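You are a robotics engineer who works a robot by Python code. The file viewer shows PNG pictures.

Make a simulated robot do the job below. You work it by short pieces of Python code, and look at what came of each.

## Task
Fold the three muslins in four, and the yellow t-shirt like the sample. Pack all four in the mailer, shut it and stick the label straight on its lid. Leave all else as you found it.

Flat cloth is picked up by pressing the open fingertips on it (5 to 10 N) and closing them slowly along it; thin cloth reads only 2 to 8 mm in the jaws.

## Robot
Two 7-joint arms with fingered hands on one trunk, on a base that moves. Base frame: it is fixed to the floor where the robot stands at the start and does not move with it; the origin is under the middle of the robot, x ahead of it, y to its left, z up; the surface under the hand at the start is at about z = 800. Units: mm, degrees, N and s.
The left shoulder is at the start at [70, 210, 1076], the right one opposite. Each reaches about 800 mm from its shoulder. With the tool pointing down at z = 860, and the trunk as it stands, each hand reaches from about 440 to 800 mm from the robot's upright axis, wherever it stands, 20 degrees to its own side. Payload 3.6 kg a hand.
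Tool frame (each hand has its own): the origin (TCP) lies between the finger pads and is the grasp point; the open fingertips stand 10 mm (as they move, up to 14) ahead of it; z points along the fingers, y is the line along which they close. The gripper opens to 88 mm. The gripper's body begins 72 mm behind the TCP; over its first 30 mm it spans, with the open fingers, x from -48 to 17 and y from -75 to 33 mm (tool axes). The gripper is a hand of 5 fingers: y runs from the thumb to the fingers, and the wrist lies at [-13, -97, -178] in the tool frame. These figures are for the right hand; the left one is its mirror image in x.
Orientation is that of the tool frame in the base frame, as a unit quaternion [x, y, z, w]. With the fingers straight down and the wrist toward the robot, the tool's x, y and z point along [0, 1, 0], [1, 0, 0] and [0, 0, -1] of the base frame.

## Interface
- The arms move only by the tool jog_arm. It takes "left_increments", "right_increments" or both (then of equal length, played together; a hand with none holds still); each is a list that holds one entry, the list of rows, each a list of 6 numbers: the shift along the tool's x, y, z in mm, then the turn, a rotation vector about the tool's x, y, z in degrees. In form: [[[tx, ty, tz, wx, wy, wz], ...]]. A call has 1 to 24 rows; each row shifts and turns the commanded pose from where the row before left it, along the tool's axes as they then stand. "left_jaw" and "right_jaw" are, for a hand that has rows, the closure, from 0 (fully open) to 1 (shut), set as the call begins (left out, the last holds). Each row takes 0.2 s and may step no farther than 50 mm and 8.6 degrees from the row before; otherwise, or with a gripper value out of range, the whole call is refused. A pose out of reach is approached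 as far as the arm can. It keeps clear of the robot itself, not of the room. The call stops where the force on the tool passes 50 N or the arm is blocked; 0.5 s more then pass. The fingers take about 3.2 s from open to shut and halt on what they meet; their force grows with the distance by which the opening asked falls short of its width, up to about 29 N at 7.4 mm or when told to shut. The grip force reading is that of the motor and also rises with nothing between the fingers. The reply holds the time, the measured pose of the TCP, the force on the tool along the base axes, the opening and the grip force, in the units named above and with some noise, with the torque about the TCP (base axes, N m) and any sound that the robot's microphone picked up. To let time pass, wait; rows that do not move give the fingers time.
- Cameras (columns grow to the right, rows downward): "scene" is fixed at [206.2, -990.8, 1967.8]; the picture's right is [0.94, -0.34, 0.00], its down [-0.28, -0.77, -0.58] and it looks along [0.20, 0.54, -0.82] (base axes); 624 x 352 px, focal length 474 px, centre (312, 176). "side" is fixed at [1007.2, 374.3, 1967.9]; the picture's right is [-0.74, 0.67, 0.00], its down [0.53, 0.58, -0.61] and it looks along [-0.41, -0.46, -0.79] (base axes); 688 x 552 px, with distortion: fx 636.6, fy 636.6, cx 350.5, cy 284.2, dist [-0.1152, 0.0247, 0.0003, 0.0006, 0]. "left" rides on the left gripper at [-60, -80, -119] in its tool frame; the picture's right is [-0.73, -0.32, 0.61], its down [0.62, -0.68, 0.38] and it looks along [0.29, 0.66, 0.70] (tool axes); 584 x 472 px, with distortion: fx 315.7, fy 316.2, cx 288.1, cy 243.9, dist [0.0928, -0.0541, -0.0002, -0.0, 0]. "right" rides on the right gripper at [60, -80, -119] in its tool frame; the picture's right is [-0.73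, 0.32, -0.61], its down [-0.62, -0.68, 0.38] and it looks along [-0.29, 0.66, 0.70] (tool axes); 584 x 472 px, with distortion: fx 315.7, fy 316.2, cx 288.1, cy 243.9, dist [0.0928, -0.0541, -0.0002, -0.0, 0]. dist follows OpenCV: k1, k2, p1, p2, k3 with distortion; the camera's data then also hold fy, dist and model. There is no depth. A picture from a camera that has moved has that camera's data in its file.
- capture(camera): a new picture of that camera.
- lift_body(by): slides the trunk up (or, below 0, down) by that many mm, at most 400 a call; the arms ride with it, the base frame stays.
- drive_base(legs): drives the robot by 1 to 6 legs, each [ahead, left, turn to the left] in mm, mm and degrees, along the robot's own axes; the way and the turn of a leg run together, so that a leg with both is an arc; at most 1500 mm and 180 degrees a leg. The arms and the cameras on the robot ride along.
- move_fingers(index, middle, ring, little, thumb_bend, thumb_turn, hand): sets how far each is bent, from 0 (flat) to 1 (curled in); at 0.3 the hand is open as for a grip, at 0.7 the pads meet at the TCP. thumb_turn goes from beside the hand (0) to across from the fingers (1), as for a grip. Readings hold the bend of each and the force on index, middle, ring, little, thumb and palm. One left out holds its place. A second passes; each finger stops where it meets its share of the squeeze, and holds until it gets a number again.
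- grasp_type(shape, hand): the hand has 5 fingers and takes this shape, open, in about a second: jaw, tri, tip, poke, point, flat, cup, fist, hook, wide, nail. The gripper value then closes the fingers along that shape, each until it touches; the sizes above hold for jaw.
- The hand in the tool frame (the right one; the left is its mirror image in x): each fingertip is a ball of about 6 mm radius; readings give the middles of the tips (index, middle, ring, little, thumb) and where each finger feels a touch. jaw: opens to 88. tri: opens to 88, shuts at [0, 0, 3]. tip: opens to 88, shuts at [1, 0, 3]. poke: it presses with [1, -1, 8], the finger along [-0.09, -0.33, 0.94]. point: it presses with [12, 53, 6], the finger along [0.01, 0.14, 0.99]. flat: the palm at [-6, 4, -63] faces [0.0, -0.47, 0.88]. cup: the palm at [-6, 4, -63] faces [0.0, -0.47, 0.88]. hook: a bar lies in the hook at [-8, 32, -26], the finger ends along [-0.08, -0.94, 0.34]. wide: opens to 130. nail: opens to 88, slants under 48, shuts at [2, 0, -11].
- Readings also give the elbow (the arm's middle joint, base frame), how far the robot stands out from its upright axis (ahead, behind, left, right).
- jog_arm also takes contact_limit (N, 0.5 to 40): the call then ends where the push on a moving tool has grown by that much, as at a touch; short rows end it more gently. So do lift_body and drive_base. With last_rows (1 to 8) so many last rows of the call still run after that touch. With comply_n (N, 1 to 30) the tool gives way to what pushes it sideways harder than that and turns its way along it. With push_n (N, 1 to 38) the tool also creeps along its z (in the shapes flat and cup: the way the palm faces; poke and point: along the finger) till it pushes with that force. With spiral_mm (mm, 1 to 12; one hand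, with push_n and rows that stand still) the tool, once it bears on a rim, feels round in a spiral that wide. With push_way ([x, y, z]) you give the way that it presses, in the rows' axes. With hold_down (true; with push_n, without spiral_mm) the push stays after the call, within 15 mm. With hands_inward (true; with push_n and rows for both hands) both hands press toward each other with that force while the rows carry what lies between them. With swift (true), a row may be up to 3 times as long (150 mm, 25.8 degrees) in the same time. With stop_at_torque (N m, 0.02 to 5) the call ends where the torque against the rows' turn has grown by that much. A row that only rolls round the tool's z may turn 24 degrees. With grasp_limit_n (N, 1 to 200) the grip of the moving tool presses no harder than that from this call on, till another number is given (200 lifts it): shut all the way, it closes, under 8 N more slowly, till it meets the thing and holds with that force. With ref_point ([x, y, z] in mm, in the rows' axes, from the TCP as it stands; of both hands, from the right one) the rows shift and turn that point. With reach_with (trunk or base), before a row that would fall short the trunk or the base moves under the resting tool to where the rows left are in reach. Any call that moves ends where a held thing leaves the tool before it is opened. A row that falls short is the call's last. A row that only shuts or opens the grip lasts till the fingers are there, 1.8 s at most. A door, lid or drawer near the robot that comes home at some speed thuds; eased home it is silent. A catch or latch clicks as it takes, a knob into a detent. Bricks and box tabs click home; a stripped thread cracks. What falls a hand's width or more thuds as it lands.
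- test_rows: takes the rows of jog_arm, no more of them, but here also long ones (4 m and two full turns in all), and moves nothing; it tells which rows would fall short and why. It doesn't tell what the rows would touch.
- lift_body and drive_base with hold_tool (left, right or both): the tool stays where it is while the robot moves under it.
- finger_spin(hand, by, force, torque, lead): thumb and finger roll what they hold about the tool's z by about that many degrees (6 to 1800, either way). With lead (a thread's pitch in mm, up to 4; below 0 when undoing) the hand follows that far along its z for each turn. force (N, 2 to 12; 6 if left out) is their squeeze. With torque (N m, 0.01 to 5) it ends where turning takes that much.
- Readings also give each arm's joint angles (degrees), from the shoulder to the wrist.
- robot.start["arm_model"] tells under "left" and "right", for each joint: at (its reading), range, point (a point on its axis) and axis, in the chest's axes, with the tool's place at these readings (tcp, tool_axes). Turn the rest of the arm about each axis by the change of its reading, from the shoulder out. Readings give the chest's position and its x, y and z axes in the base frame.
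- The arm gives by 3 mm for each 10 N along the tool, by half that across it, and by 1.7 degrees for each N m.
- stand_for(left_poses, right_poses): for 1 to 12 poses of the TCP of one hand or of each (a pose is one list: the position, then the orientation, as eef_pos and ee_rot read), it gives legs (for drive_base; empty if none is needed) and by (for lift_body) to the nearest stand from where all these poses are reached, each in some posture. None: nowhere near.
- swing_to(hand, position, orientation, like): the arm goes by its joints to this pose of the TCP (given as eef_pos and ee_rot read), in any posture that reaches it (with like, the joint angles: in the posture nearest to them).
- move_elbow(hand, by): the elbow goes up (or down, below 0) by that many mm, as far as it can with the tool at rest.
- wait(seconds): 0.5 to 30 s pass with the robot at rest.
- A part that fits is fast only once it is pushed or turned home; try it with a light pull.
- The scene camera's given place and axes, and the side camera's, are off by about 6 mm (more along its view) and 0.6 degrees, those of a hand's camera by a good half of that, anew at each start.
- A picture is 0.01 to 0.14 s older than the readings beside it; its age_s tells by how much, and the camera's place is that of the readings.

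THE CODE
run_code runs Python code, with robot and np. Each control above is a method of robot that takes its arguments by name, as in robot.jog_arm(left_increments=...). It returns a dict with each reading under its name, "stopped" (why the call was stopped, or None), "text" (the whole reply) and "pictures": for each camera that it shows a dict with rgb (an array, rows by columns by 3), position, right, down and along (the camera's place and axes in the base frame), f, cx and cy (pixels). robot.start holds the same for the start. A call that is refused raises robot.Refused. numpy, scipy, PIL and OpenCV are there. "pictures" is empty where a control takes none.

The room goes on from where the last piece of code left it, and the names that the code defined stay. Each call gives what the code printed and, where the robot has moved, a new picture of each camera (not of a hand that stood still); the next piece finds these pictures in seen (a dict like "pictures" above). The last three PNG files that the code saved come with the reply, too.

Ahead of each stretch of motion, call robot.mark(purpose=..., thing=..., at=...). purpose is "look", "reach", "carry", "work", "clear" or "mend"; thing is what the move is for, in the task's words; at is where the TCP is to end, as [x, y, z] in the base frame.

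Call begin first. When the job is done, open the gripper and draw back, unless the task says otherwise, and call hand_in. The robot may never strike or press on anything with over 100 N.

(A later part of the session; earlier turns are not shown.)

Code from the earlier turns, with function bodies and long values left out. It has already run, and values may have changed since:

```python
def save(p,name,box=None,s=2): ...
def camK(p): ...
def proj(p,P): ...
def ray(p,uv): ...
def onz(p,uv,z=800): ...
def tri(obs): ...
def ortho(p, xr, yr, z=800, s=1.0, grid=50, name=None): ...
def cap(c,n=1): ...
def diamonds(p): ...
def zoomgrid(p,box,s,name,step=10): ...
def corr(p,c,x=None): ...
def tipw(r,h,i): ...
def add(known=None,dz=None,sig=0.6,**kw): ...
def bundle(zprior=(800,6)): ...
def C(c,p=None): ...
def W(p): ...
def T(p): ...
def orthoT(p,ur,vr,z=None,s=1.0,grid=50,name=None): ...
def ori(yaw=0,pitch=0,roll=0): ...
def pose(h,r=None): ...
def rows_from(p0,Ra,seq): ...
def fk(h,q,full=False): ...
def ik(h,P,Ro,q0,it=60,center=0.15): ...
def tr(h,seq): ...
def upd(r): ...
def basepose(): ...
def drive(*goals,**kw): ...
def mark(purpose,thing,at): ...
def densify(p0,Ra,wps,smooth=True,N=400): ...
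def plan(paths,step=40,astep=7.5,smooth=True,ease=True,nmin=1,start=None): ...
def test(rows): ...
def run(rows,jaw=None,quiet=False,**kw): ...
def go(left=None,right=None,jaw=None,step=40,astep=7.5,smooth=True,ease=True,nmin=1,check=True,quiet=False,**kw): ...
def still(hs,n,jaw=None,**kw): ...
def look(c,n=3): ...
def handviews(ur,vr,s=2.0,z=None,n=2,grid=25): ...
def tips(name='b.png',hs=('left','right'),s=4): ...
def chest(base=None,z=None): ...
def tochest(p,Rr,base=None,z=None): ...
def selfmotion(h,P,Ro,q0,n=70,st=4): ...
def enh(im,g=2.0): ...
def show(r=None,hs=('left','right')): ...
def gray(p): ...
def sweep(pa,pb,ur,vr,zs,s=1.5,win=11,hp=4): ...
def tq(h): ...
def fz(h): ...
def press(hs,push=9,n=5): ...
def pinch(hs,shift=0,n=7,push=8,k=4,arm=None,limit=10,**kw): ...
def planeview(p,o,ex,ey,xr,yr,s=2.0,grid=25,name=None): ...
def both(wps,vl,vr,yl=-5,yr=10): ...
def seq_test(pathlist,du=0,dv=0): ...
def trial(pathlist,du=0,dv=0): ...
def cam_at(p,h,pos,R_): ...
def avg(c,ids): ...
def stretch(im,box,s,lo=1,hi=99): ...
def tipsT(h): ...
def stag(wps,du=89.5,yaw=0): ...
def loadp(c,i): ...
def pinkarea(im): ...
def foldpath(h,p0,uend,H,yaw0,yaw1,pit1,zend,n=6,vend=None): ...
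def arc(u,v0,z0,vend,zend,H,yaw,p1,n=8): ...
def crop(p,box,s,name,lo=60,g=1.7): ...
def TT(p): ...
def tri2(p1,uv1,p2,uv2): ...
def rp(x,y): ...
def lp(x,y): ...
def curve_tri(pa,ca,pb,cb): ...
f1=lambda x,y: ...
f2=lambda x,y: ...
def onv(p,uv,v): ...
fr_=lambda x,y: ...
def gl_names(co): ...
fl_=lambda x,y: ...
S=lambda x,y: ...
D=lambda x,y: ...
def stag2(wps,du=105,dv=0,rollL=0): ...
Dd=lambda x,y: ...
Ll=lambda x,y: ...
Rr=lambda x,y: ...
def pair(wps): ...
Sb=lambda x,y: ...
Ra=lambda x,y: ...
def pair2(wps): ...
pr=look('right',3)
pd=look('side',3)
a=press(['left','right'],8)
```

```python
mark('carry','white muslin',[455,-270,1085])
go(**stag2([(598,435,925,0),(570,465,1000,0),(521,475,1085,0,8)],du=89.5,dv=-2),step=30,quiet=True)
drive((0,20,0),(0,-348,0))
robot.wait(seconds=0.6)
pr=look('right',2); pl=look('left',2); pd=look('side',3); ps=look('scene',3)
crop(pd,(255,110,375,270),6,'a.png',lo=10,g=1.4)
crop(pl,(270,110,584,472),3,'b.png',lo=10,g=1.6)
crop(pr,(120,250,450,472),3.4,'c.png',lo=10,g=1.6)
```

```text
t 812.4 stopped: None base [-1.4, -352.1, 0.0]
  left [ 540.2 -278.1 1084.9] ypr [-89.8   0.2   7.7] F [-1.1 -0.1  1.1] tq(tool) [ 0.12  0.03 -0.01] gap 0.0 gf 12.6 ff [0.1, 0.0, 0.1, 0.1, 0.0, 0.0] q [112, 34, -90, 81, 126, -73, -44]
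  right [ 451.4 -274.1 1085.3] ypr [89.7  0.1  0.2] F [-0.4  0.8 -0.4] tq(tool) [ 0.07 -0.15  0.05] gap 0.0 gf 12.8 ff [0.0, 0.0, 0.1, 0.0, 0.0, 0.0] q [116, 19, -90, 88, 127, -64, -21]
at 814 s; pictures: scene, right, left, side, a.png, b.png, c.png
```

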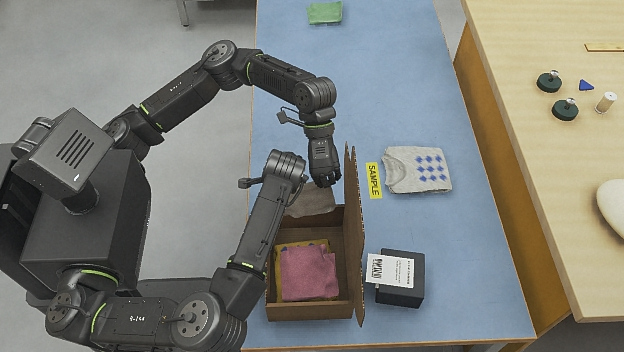

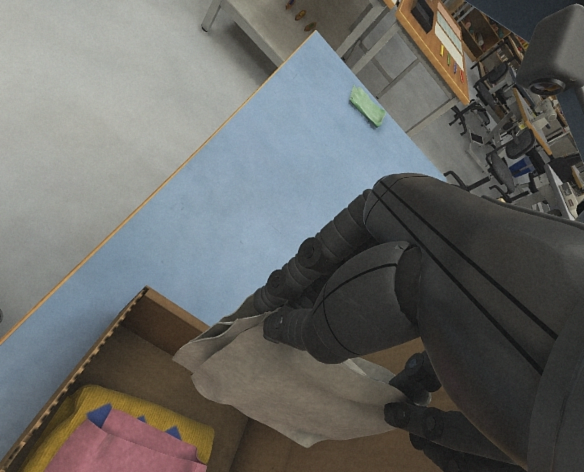

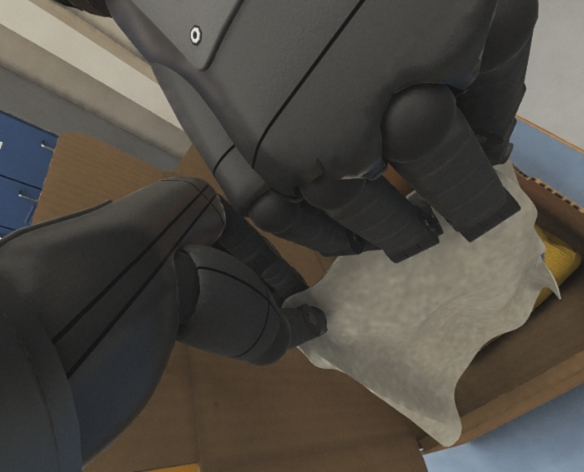

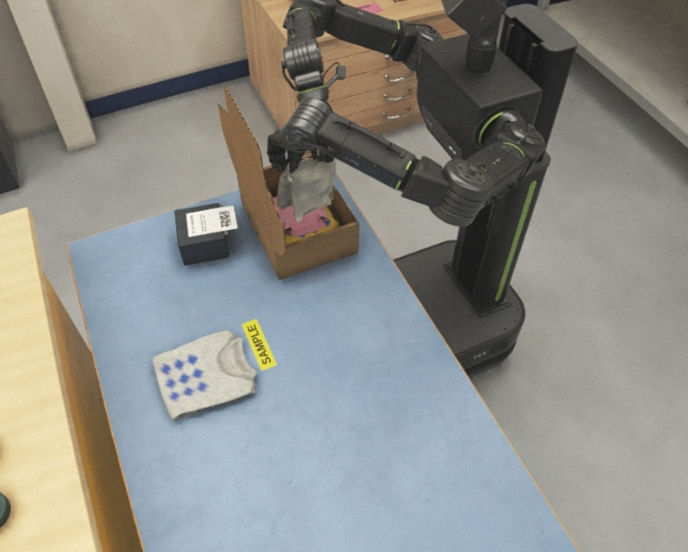

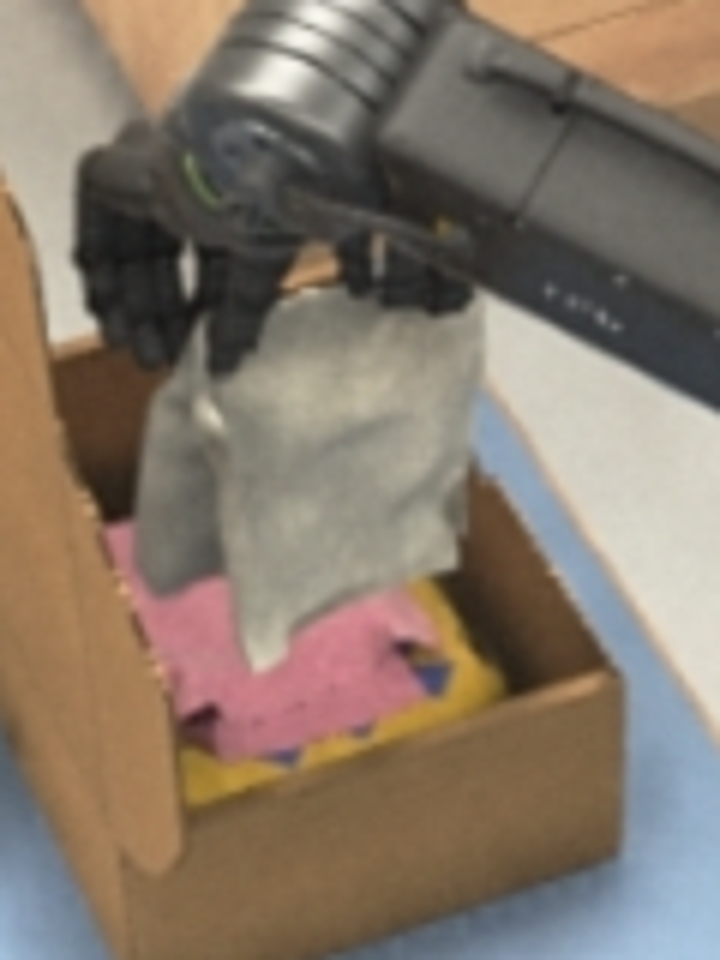

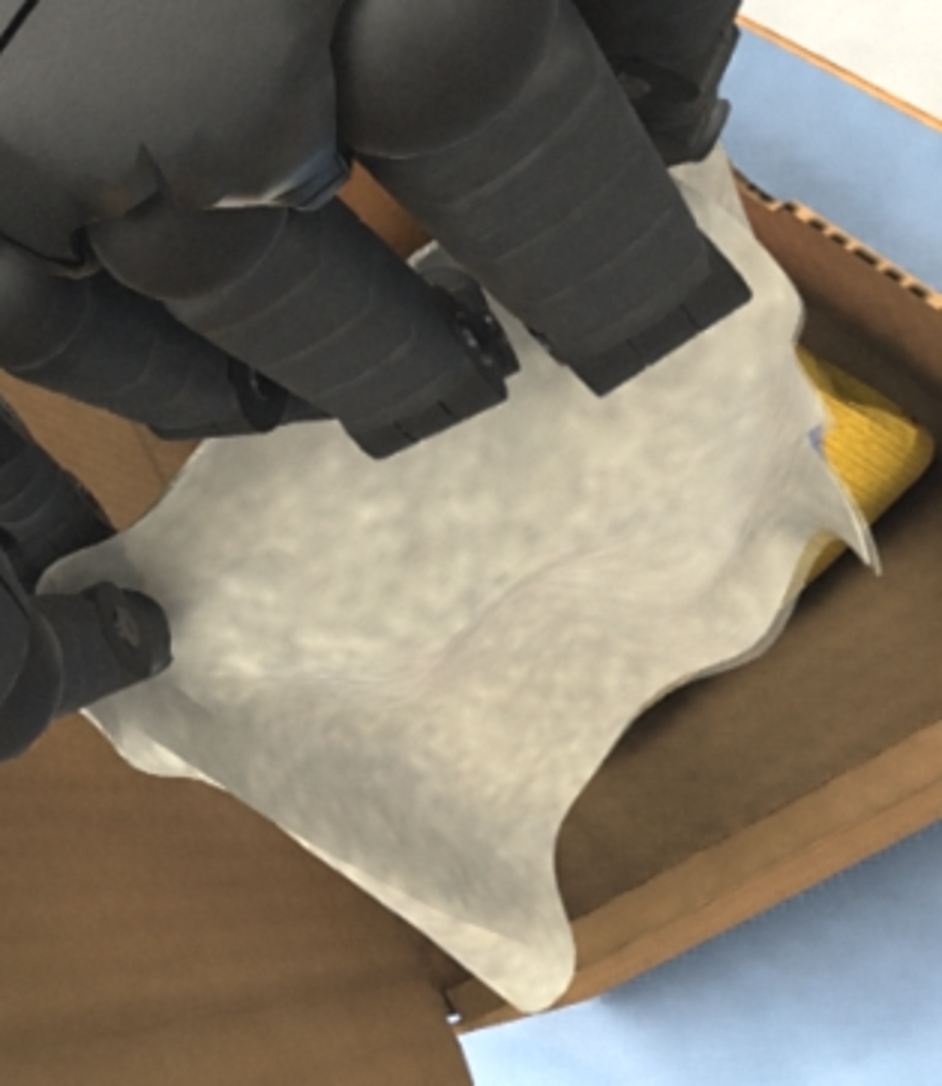

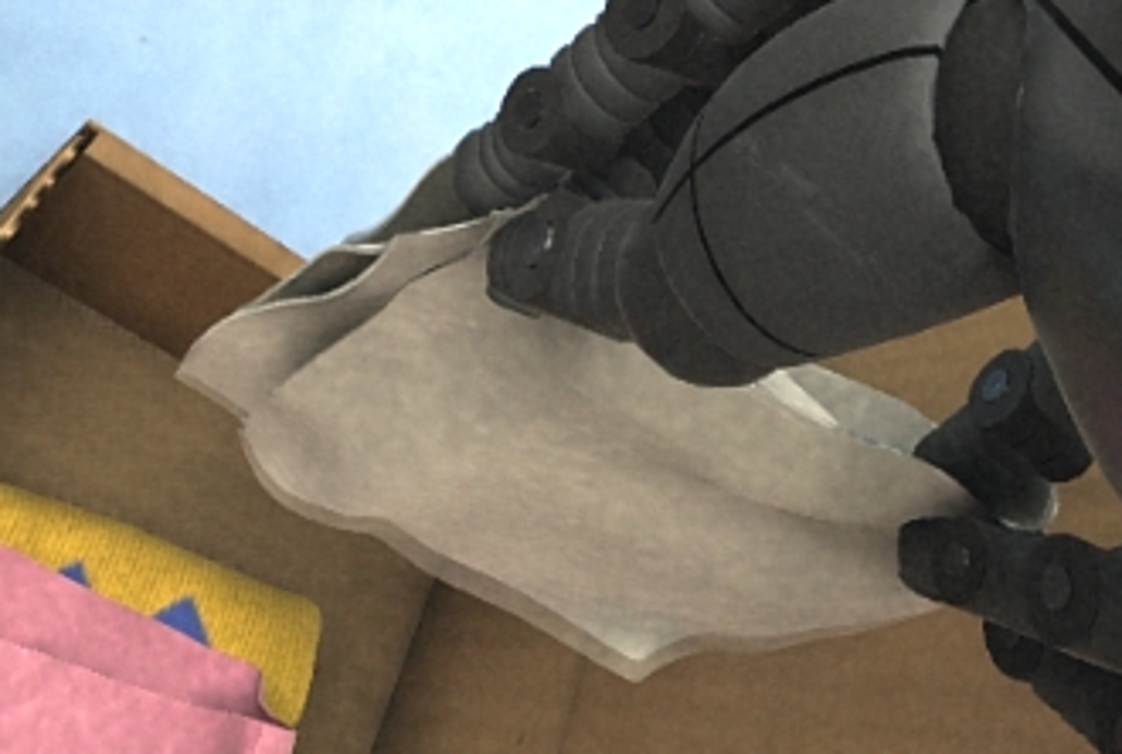

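```python
mark('carry','white muslin',[461,-420,872])
Q=pair2([(459,-268,1045,0,0,89.5,-2,8),(461,-278,1000,2,4,89.5,-2,8),(461,-311,970,0,4,89.5,-2,8),(461,-351,937,-3,4,89.5,-2,8),(461,-388,901,-7,3,89.5,-2,8),(461,-420,872,-11,1,89.5,-2,8)])
go(**Q,step=32)
pr=look('right',3); ps=look('scene',4); pd=look('side',3)
crop(pr,(100,80,470,472),2.6,'a.png',lo=5,g=2.0)
crop(ps,(255,195,375,330),7,'b.png',lo=5,g=1.5)
crop(pd,(255,150,375,285),7,'c.png',lo=5,g=1.4)
```

```text
t 816.6 stopped: None base [-1.4, -352.1, 0.0]
  left [ 550.2 -423.6  871.4] ypr [-89.8  -1.2   8. ] F [-2.7 -0.   0.7] tq(tool) [ 0.04  0.07 -0.06] gap 0.0 gf 12.7 ff [0.0, 0.0, 0.0, 0.1, 0.0, 0.0] q [93, 15, -99, 78, 108, -48, -37]
  right [ 460.5 -422.4  871.4] ypr [ 89.9 -10.8  -0.2] F [0.8 0.8 0.9] tq(tool) [ 0.12 -0.17  0.02] gap 0.0 gf 13.4 ff [0.1, 0.0, 0.0, 0.1, 0.0, 0.1] q [102, 38, -108, 106, 109, -54, -30]
at 817 s; pictures: scene, right, left, side, a.png, b.png, c.png
```

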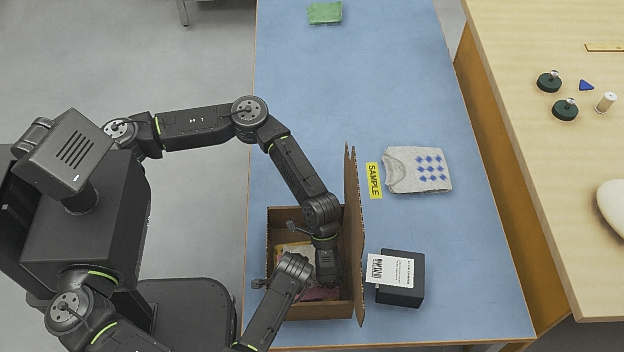

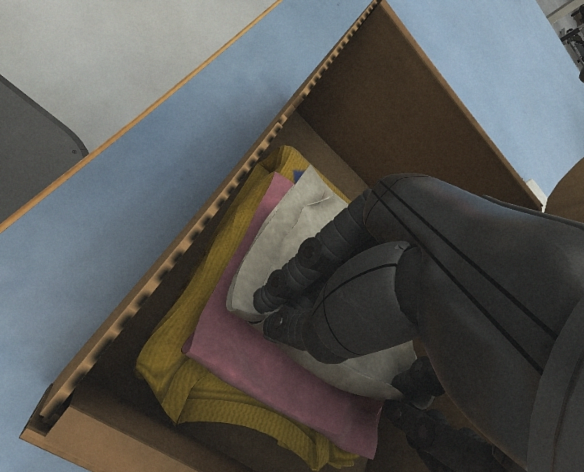

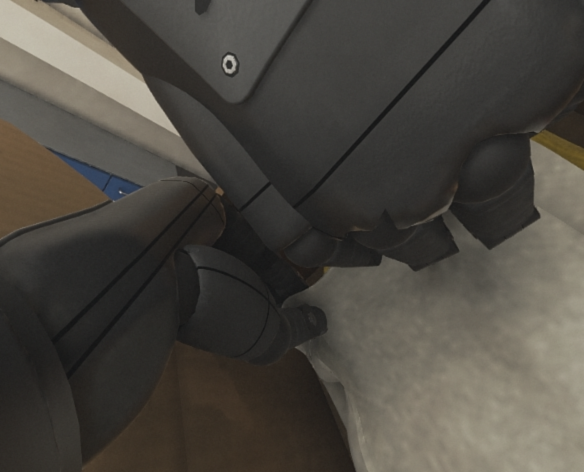

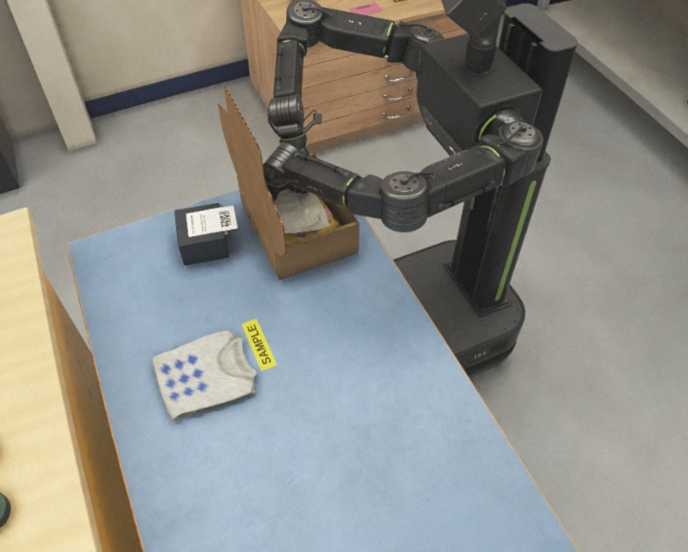

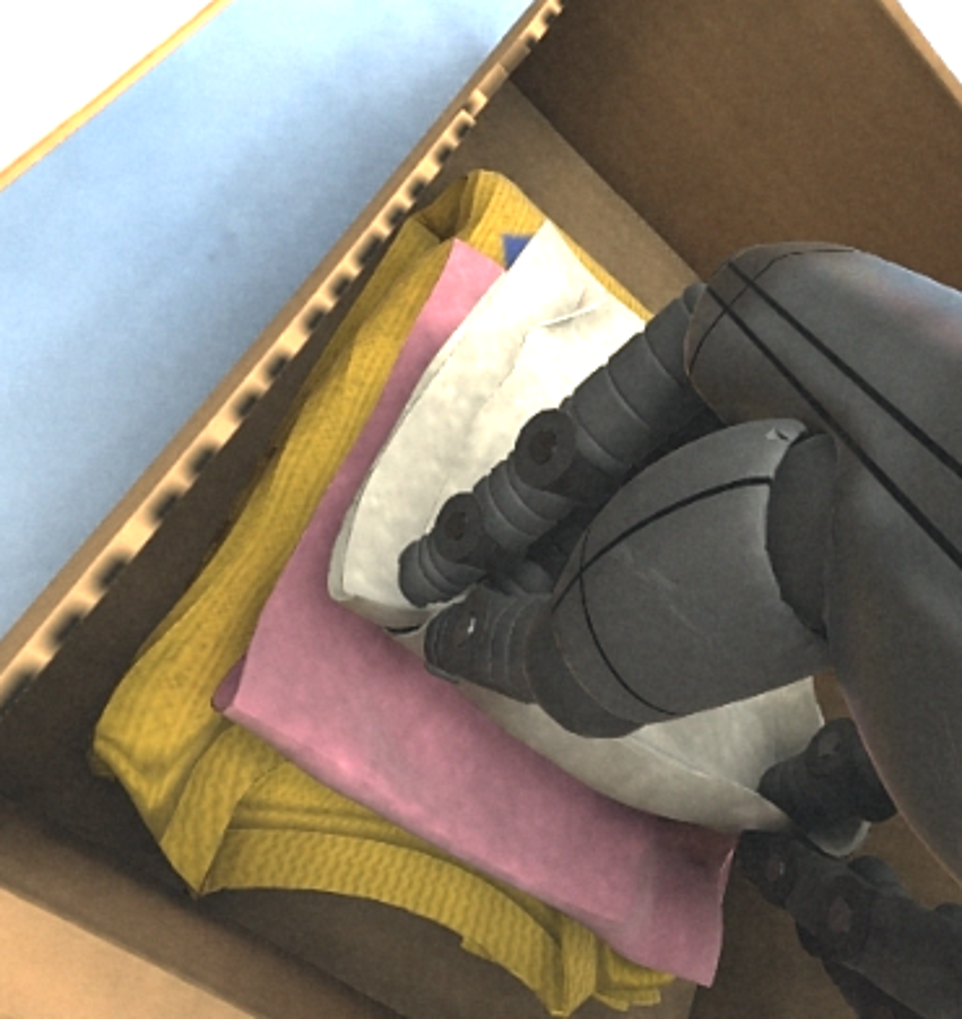

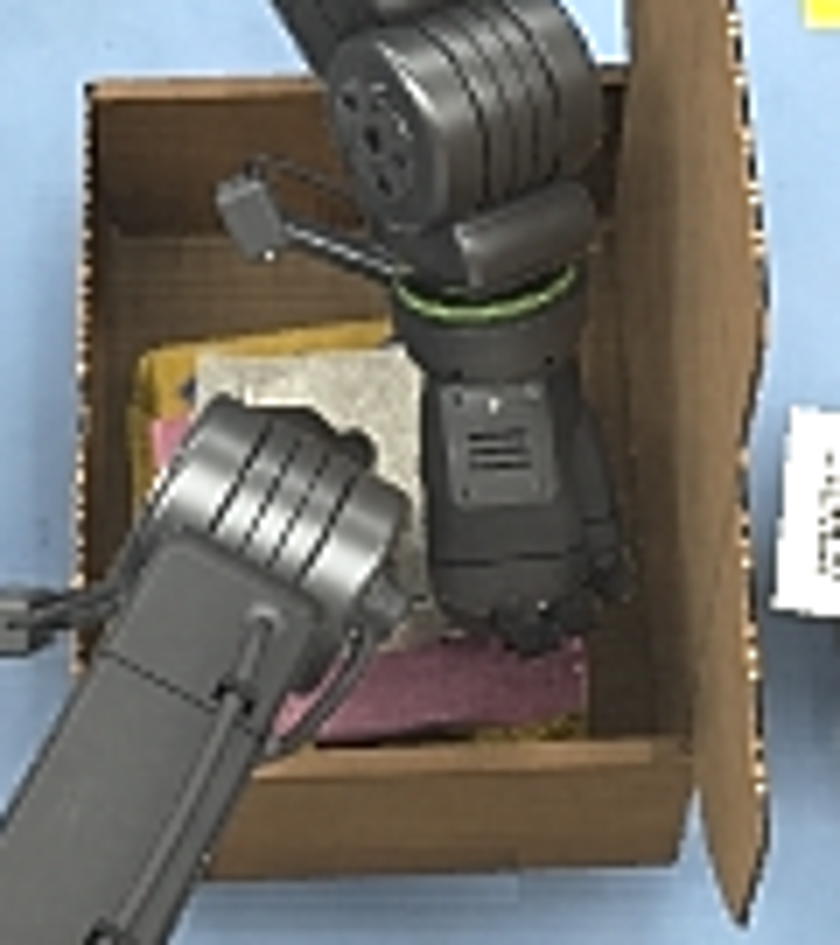

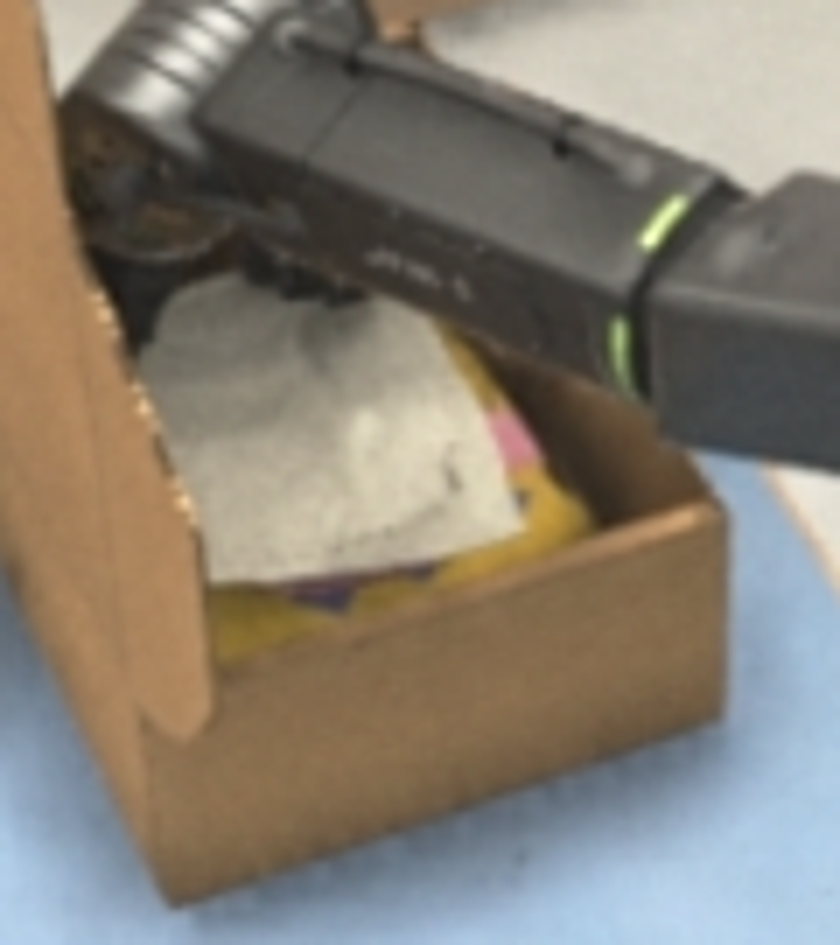

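```python
mark('clear','white muslin',[455,-420,970])
go(**pair2([(461,-428,868,-14,-2,89.5,-2,8)]),step=6,quiet=True)
go(**pair2([(461,-439,868,-18,-6,89.5,-2,8)]),jaw=0.68,nmin=5,ease=False,quiet=True)
go(**pair2([(460,-442,900,-17,-6,89.5,-2,8),(450,-425,975,-8,-5,89.5,-2,8)]),step=25)
pr=look('right',3); pd=look('side',3)
crop(pr,(100,80,470,472),2.6,'a.png',lo=5,g=2.0)
crop(pd,(255,150,375,285),7,'c.png',lo=5,g=1.4)
orthoT(look('scene',3),(500,720),(620,810),z=810,s=3.4,grid=25,name='b.png')
```

```text
t 822.0 stopped: None base [-1.4, -352.1, 0.0]
  left [ 539.4 -426.1  975.3] ypr [-90.    5.2   8.2] F [-0.4 -0.4  0.3] tq(tool) [ 0.1   0.06 -0.02] gap 28.0 gf 0.0 ff [0.0, 0.0, 0.1, 0.1, 0.1, 0.0] q [100, 19, -93, 82, 115, -51, -35]
  right [ 449.8 -424.3  975. ] ypr [90.  -8.2 -0.1] F [-1.1  0.4 -0.3] tq(tool) [ 0.04 -0.12  0.05] gap 29.0 gf 0.0 ff [0.1, 0.0, 0.1, 0.1, 0.0, 0.0] q [111, 41, -100, 106, 120, -64, -30]
at 822 s; pictures: scene, right, left, side, a.png, c.png, b.png
```

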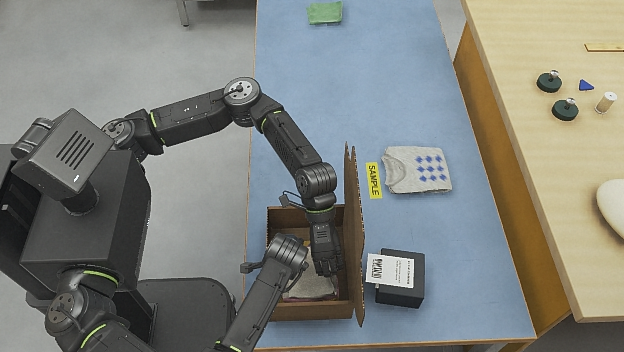

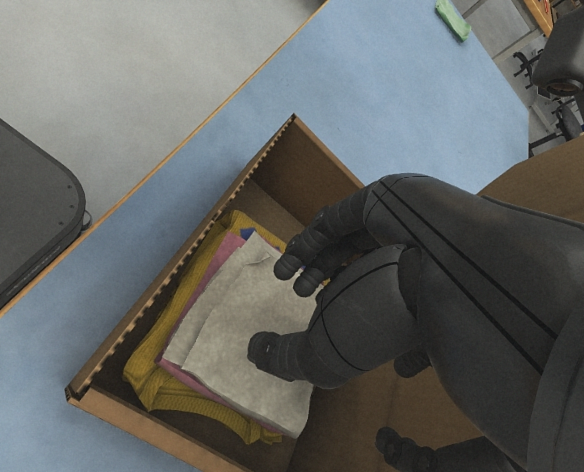

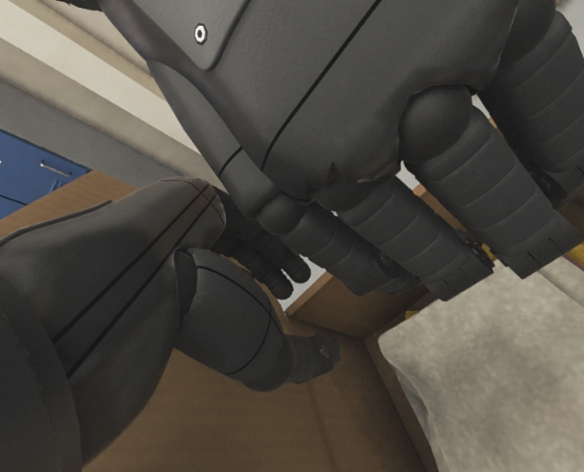

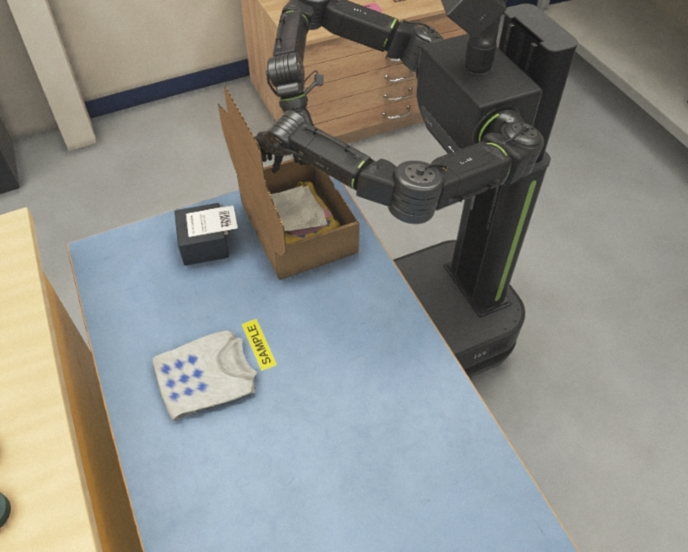

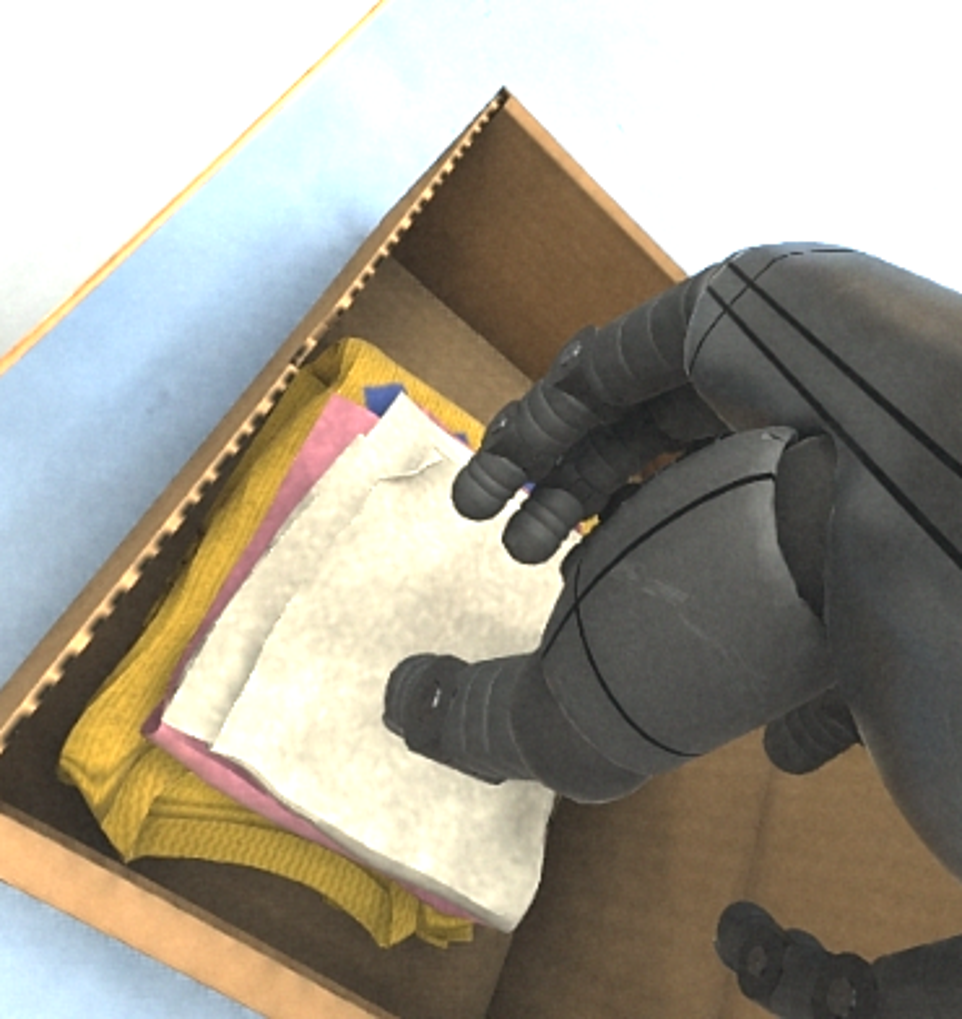

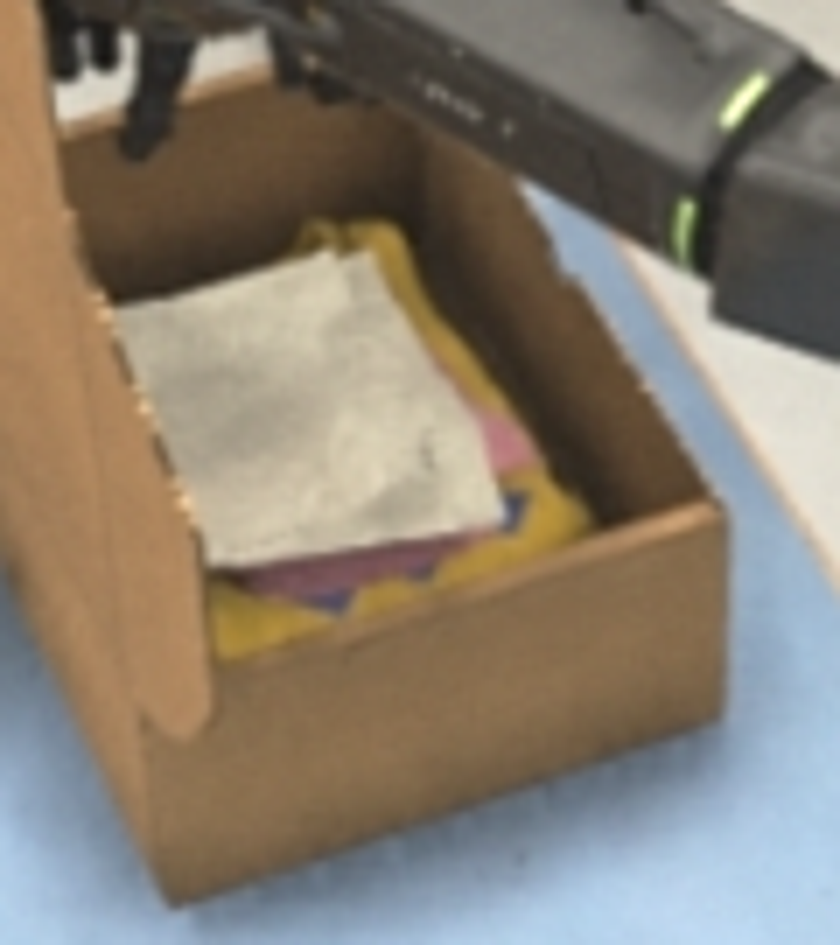

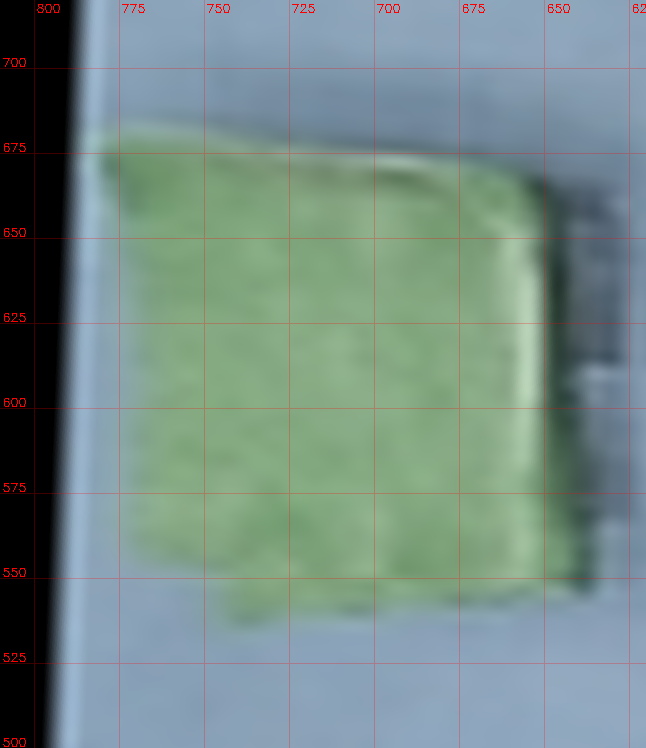

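```python
mark('reach','green muslin',[564,650,850])
drive((0,20,0),(35,680,0))
go(**stag2([(535,635,905,-3),(564,648,850,0)],du=90,dv=0),jaw=0.6,step=35)
handviews((510,710),(600,820),s=3.0,z=812)
save(look('right',2),'b.png',(150,120,480,472),2.6)
```

```text
t 827.8 stopped: None base [36.2, 679.4, -0.1]
  left [577.3 605.8 975.4] ypr [-90.2   5.2   8.3] F [-0.4 -0.1  0.4] tq(tool) [ 0.07  0.03 -0.02] gap 28.0 gf 0.1 ff [0.1, 0.0, 0.0, 0.0, 0.0, 0.0] q [101, 19, -93, 82, 115, -51, -35]
  right [488.1 608.  974.9] ypr [89.8 -8.2 -0.1] F [-1.2  1.1 -0.3] tq(tool) [ 0.15 -0.13  0.03] gap 29.0 gf 0.0 ff [0.0, 0.0, 0.0, 0.0, 0.0, 0.0] q [111, 41, -100, 106, 120, -64, -30]
t 829.6 stopped: None base [36.2, 679.3, -0.1]
  left [654.4 648.4 850. ] ypr [-89.8  -0.    0. ] F [-0.8  0.6  0.7] tq(tool) [-0.02  0.08 -0.08] gap 33.9 gf 0.0 ff [0.0, 0.1, 0.0, 0.2, 0.0, 0.1] q [85, 7, -90, 44, 119, -65, -60]
  right [563.8 649.  849.4] ypr [90.1  0.1  0. ] F [-1.   0.7 -0.2] tq(tool) [ 0.08 -0.11  0.03] gap 34.3 gf 0.0 ff [0.1, 0.0, 0.0, 0.0, 0.0, 0.1] q [91, 32, -100, 87, 118, -52, -47]
at 830 s; pictures: scene, right, left, side, a.png, b.png
```

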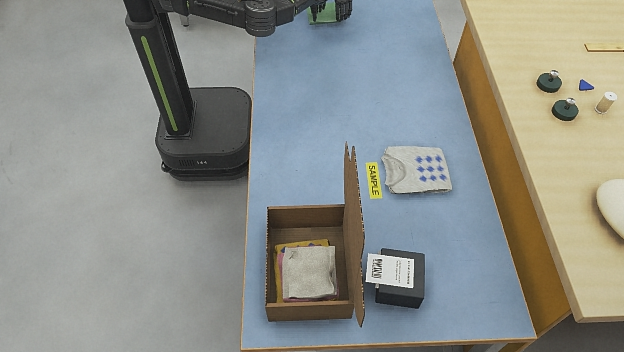

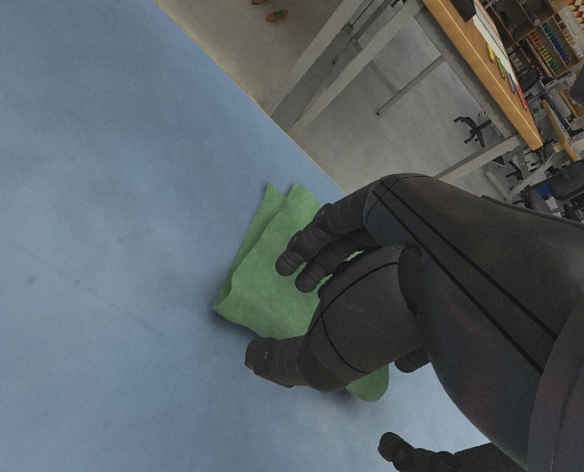

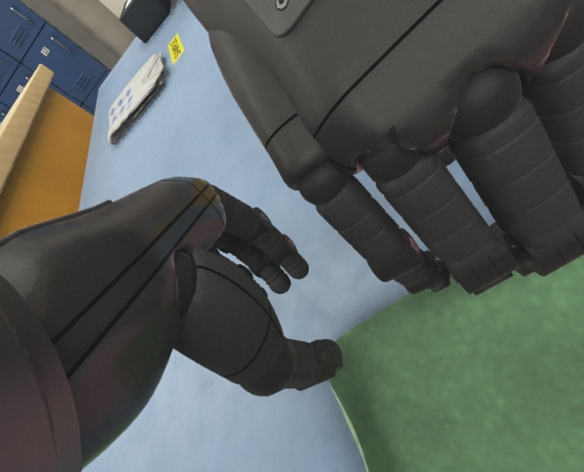

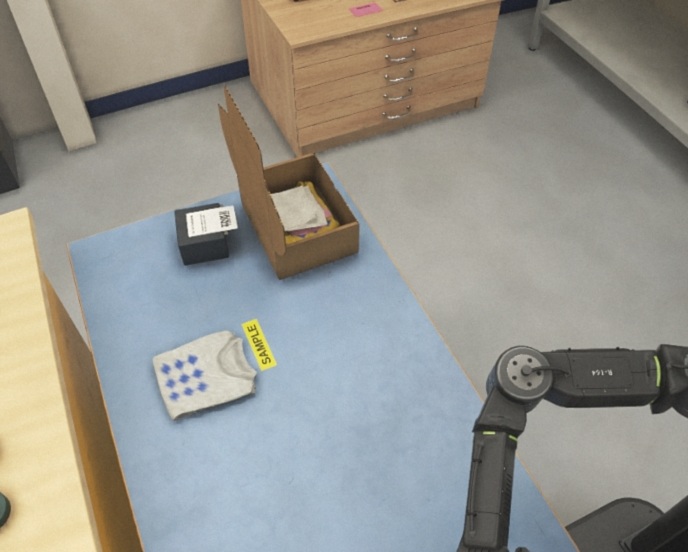

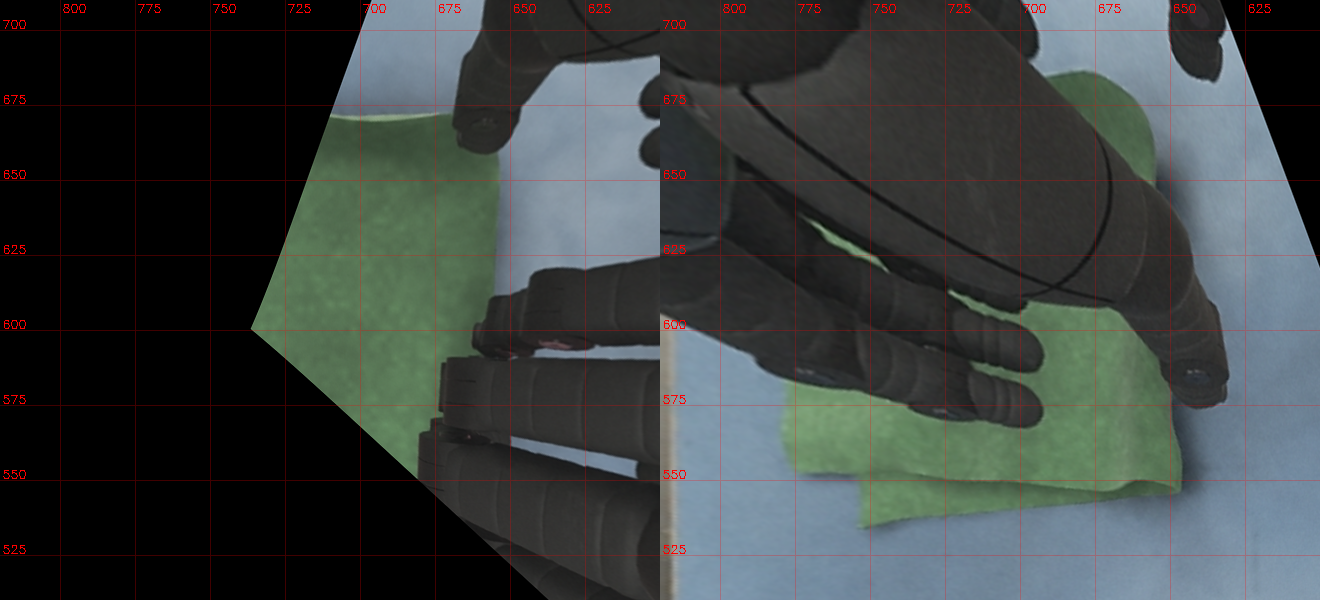

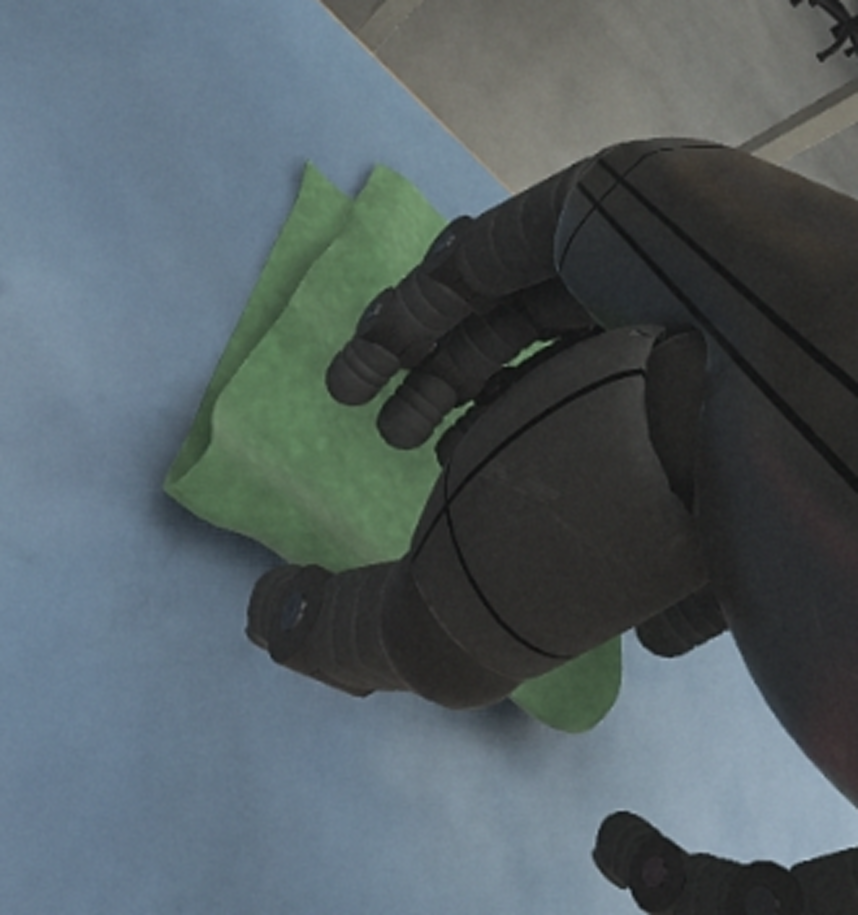

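```python
mark('reach','green muslin',[567,650,812])
go(**stag2([(567,650,818,0)],du=89.5,dv=5),step=14,quiet=True)
a=press(['left','right'],8)
r=pinch(['left','right'],{'right':17,'left':-17},n=9,push=8,k=6,limit=13,arm=a)
mark('carry','green muslin',[567,676,860])
go(**stag2([(567,676,860,0)],du=89.5,dv=4),step=13)
tips('b.png')
```

```text
t 833.3 stopped: None base [36.2, 679.3, -0.1]
  left [655.6 655.6 810.9] ypr [-90.2  -0.2   0.1] F [-1.1 -0.1  8.9] tq(tool) [ 0.28  0.11 -0.07] gap 34.6 gf 0.0 ff [0.0, 0.0, 0.1, 0.0, 0.0, 0.0] q [82, 5, -92, 40, 120, -63, -66]
  right [567.1 649.7 811.8] ypr [90.   0.6 -0.3] F [-0.2  0.3 10.5] tq(tool) [-0.15 -0.15  0.1 ] gap 34.3 gf 0.0 ff [0.1, 0.0, 0.0, 0.1, 0.0, 0.0] q [86, 30, -100, 84, 116, -49, -50]
left push 8.8 arm toward fingers -35.9 half span 23.3
right push 9.7 arm toward fingers 32.9 half span 23.1
t 835.7 stopped: None base [36.2, 679.3, -0.1]
  left [654.6 670.8 811.8] ypr [-90.2  -0.2   0.1] F [-4.4 -1.7  7.4] tq(tool) [ 0.11  0.05 -0.06] gap 0.0 gf 12.7 ff [0.0, 0.1, 0.0, 0.0, 0.0, 0.1] q [82, 9, -92, 43, 120, -63, -65]
  right [567.7 666.4 811.9] ypr [90.1  0.6 -0.3] F [ 1.9 -0.1  6.7] tq(tool) [ 0.08 -0.12 -0.02] gap 0.0 gf 12.6 ff [0.0, 0.0, 0.0, 0.1, 0.0, 0.0] q [86, 28, -100, 82, 115, -49, -48]
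t 837.6 stopped: None base [36.2, 679.3, -0.1]
  left [657.  681.2 856.1] ypr [-90.2  -0.3  -0.1] F [-3.9 -1.  -0.8] tq(tool) [ 0.02  0.08 -0.06] gap 0.0 gf 13.6 ff [0.1, 0.1, 0.0, 0.0, 0.0, 0.0] q [86, 12, -90, 47, 119, -67, -62]
  right [567.8 676.5 857. ] ypr [89.7 -0.5  0.4] F [ 1.3  0.7 -0.5] tq(tool) [-0.04 -0.22  0.08] gap 0.0 gf 12.4 ff [0.0, 0.1, 0.1, 0.0, 0.0, 0.0] q [91, 27, -98, 84, 116, -53, -43]
at 838 s; pictures: scene, right, left, side, b.png
```

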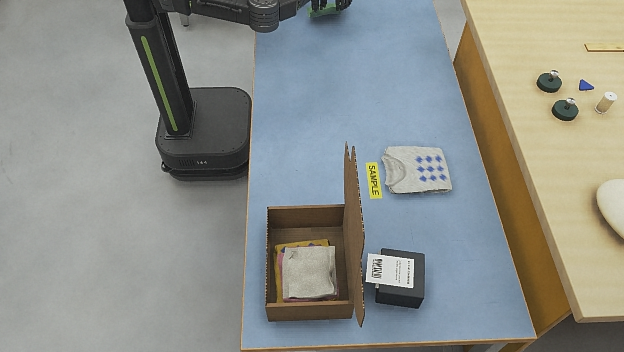

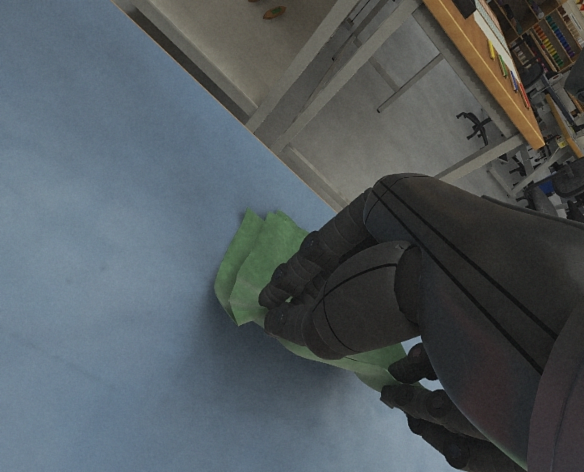

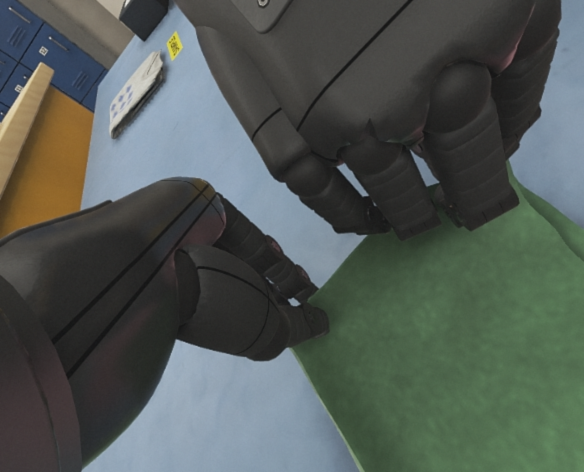

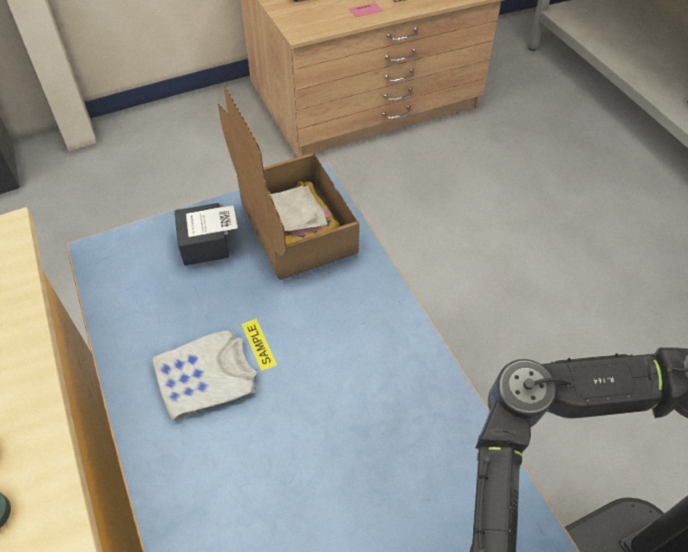

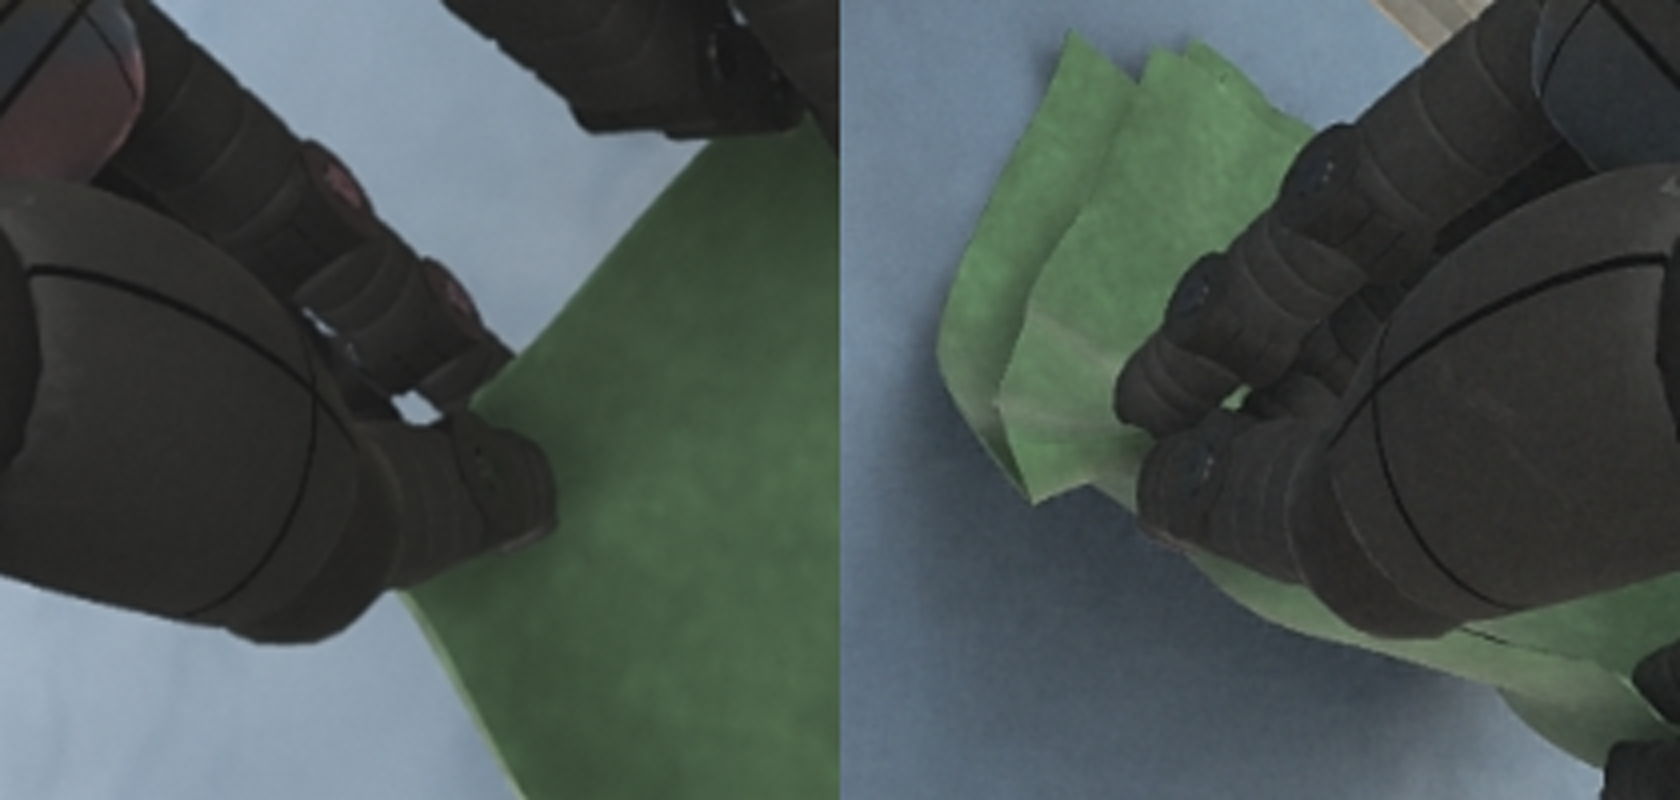

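```python
mark('carry','green muslin',[455,-272,1085])
go(**stag2([(562,710,925,0),(535,742,1000,0),(489,755,1085,0,8)],du=88.5,dv=3),step=30,quiet=True)
drive((0,20,0),(0,-348,0))
robot.wait(seconds=1.0)
pr=look('right',1); pl=look('left',1); pd=look('side',3); ps=look('scene',3)
crop(pd,(255,110,375,270),6,'a.png',lo=10,g=1.6)
crop(pl,(270,110,584,472),3,'b.png',lo=10,g=1.9)
crop(pr,(60,250,450,472),3.0,'c.png',lo=10,g=1.9)
```

```text
t 846.4 stopped: None base [-3.5, -346.0, 0.1]
  left [ 538.  -265.4 1085.1] ypr [-89.7   0.2   8. ] F [-3.1 -0.5  0.5] tq(tool) [ 0.05  0.01 -0.03] gap 0.0 gf 12.6 ff [0.0, 0.1, 0.0, 0.0, 0.0, 0.0] q [112, 35, -90, 82, 126, -73, -44]
  right [ 448.7 -269.6 1085.4] ypr [90.4  0.3 -0.2] F [ 1.6  1.5 -0.1] tq(tool) [ 0.04 -0.17  0.05] gap 0.0 gf 13.0 ff [0.1, 0.0, 0.1, 0.0, 0.0, 0.1] q [114, 20, -88, 88, 125, -65, -21]
at 848 s; pictures: scene, right, left, side, a.png, b.png, c.png
```

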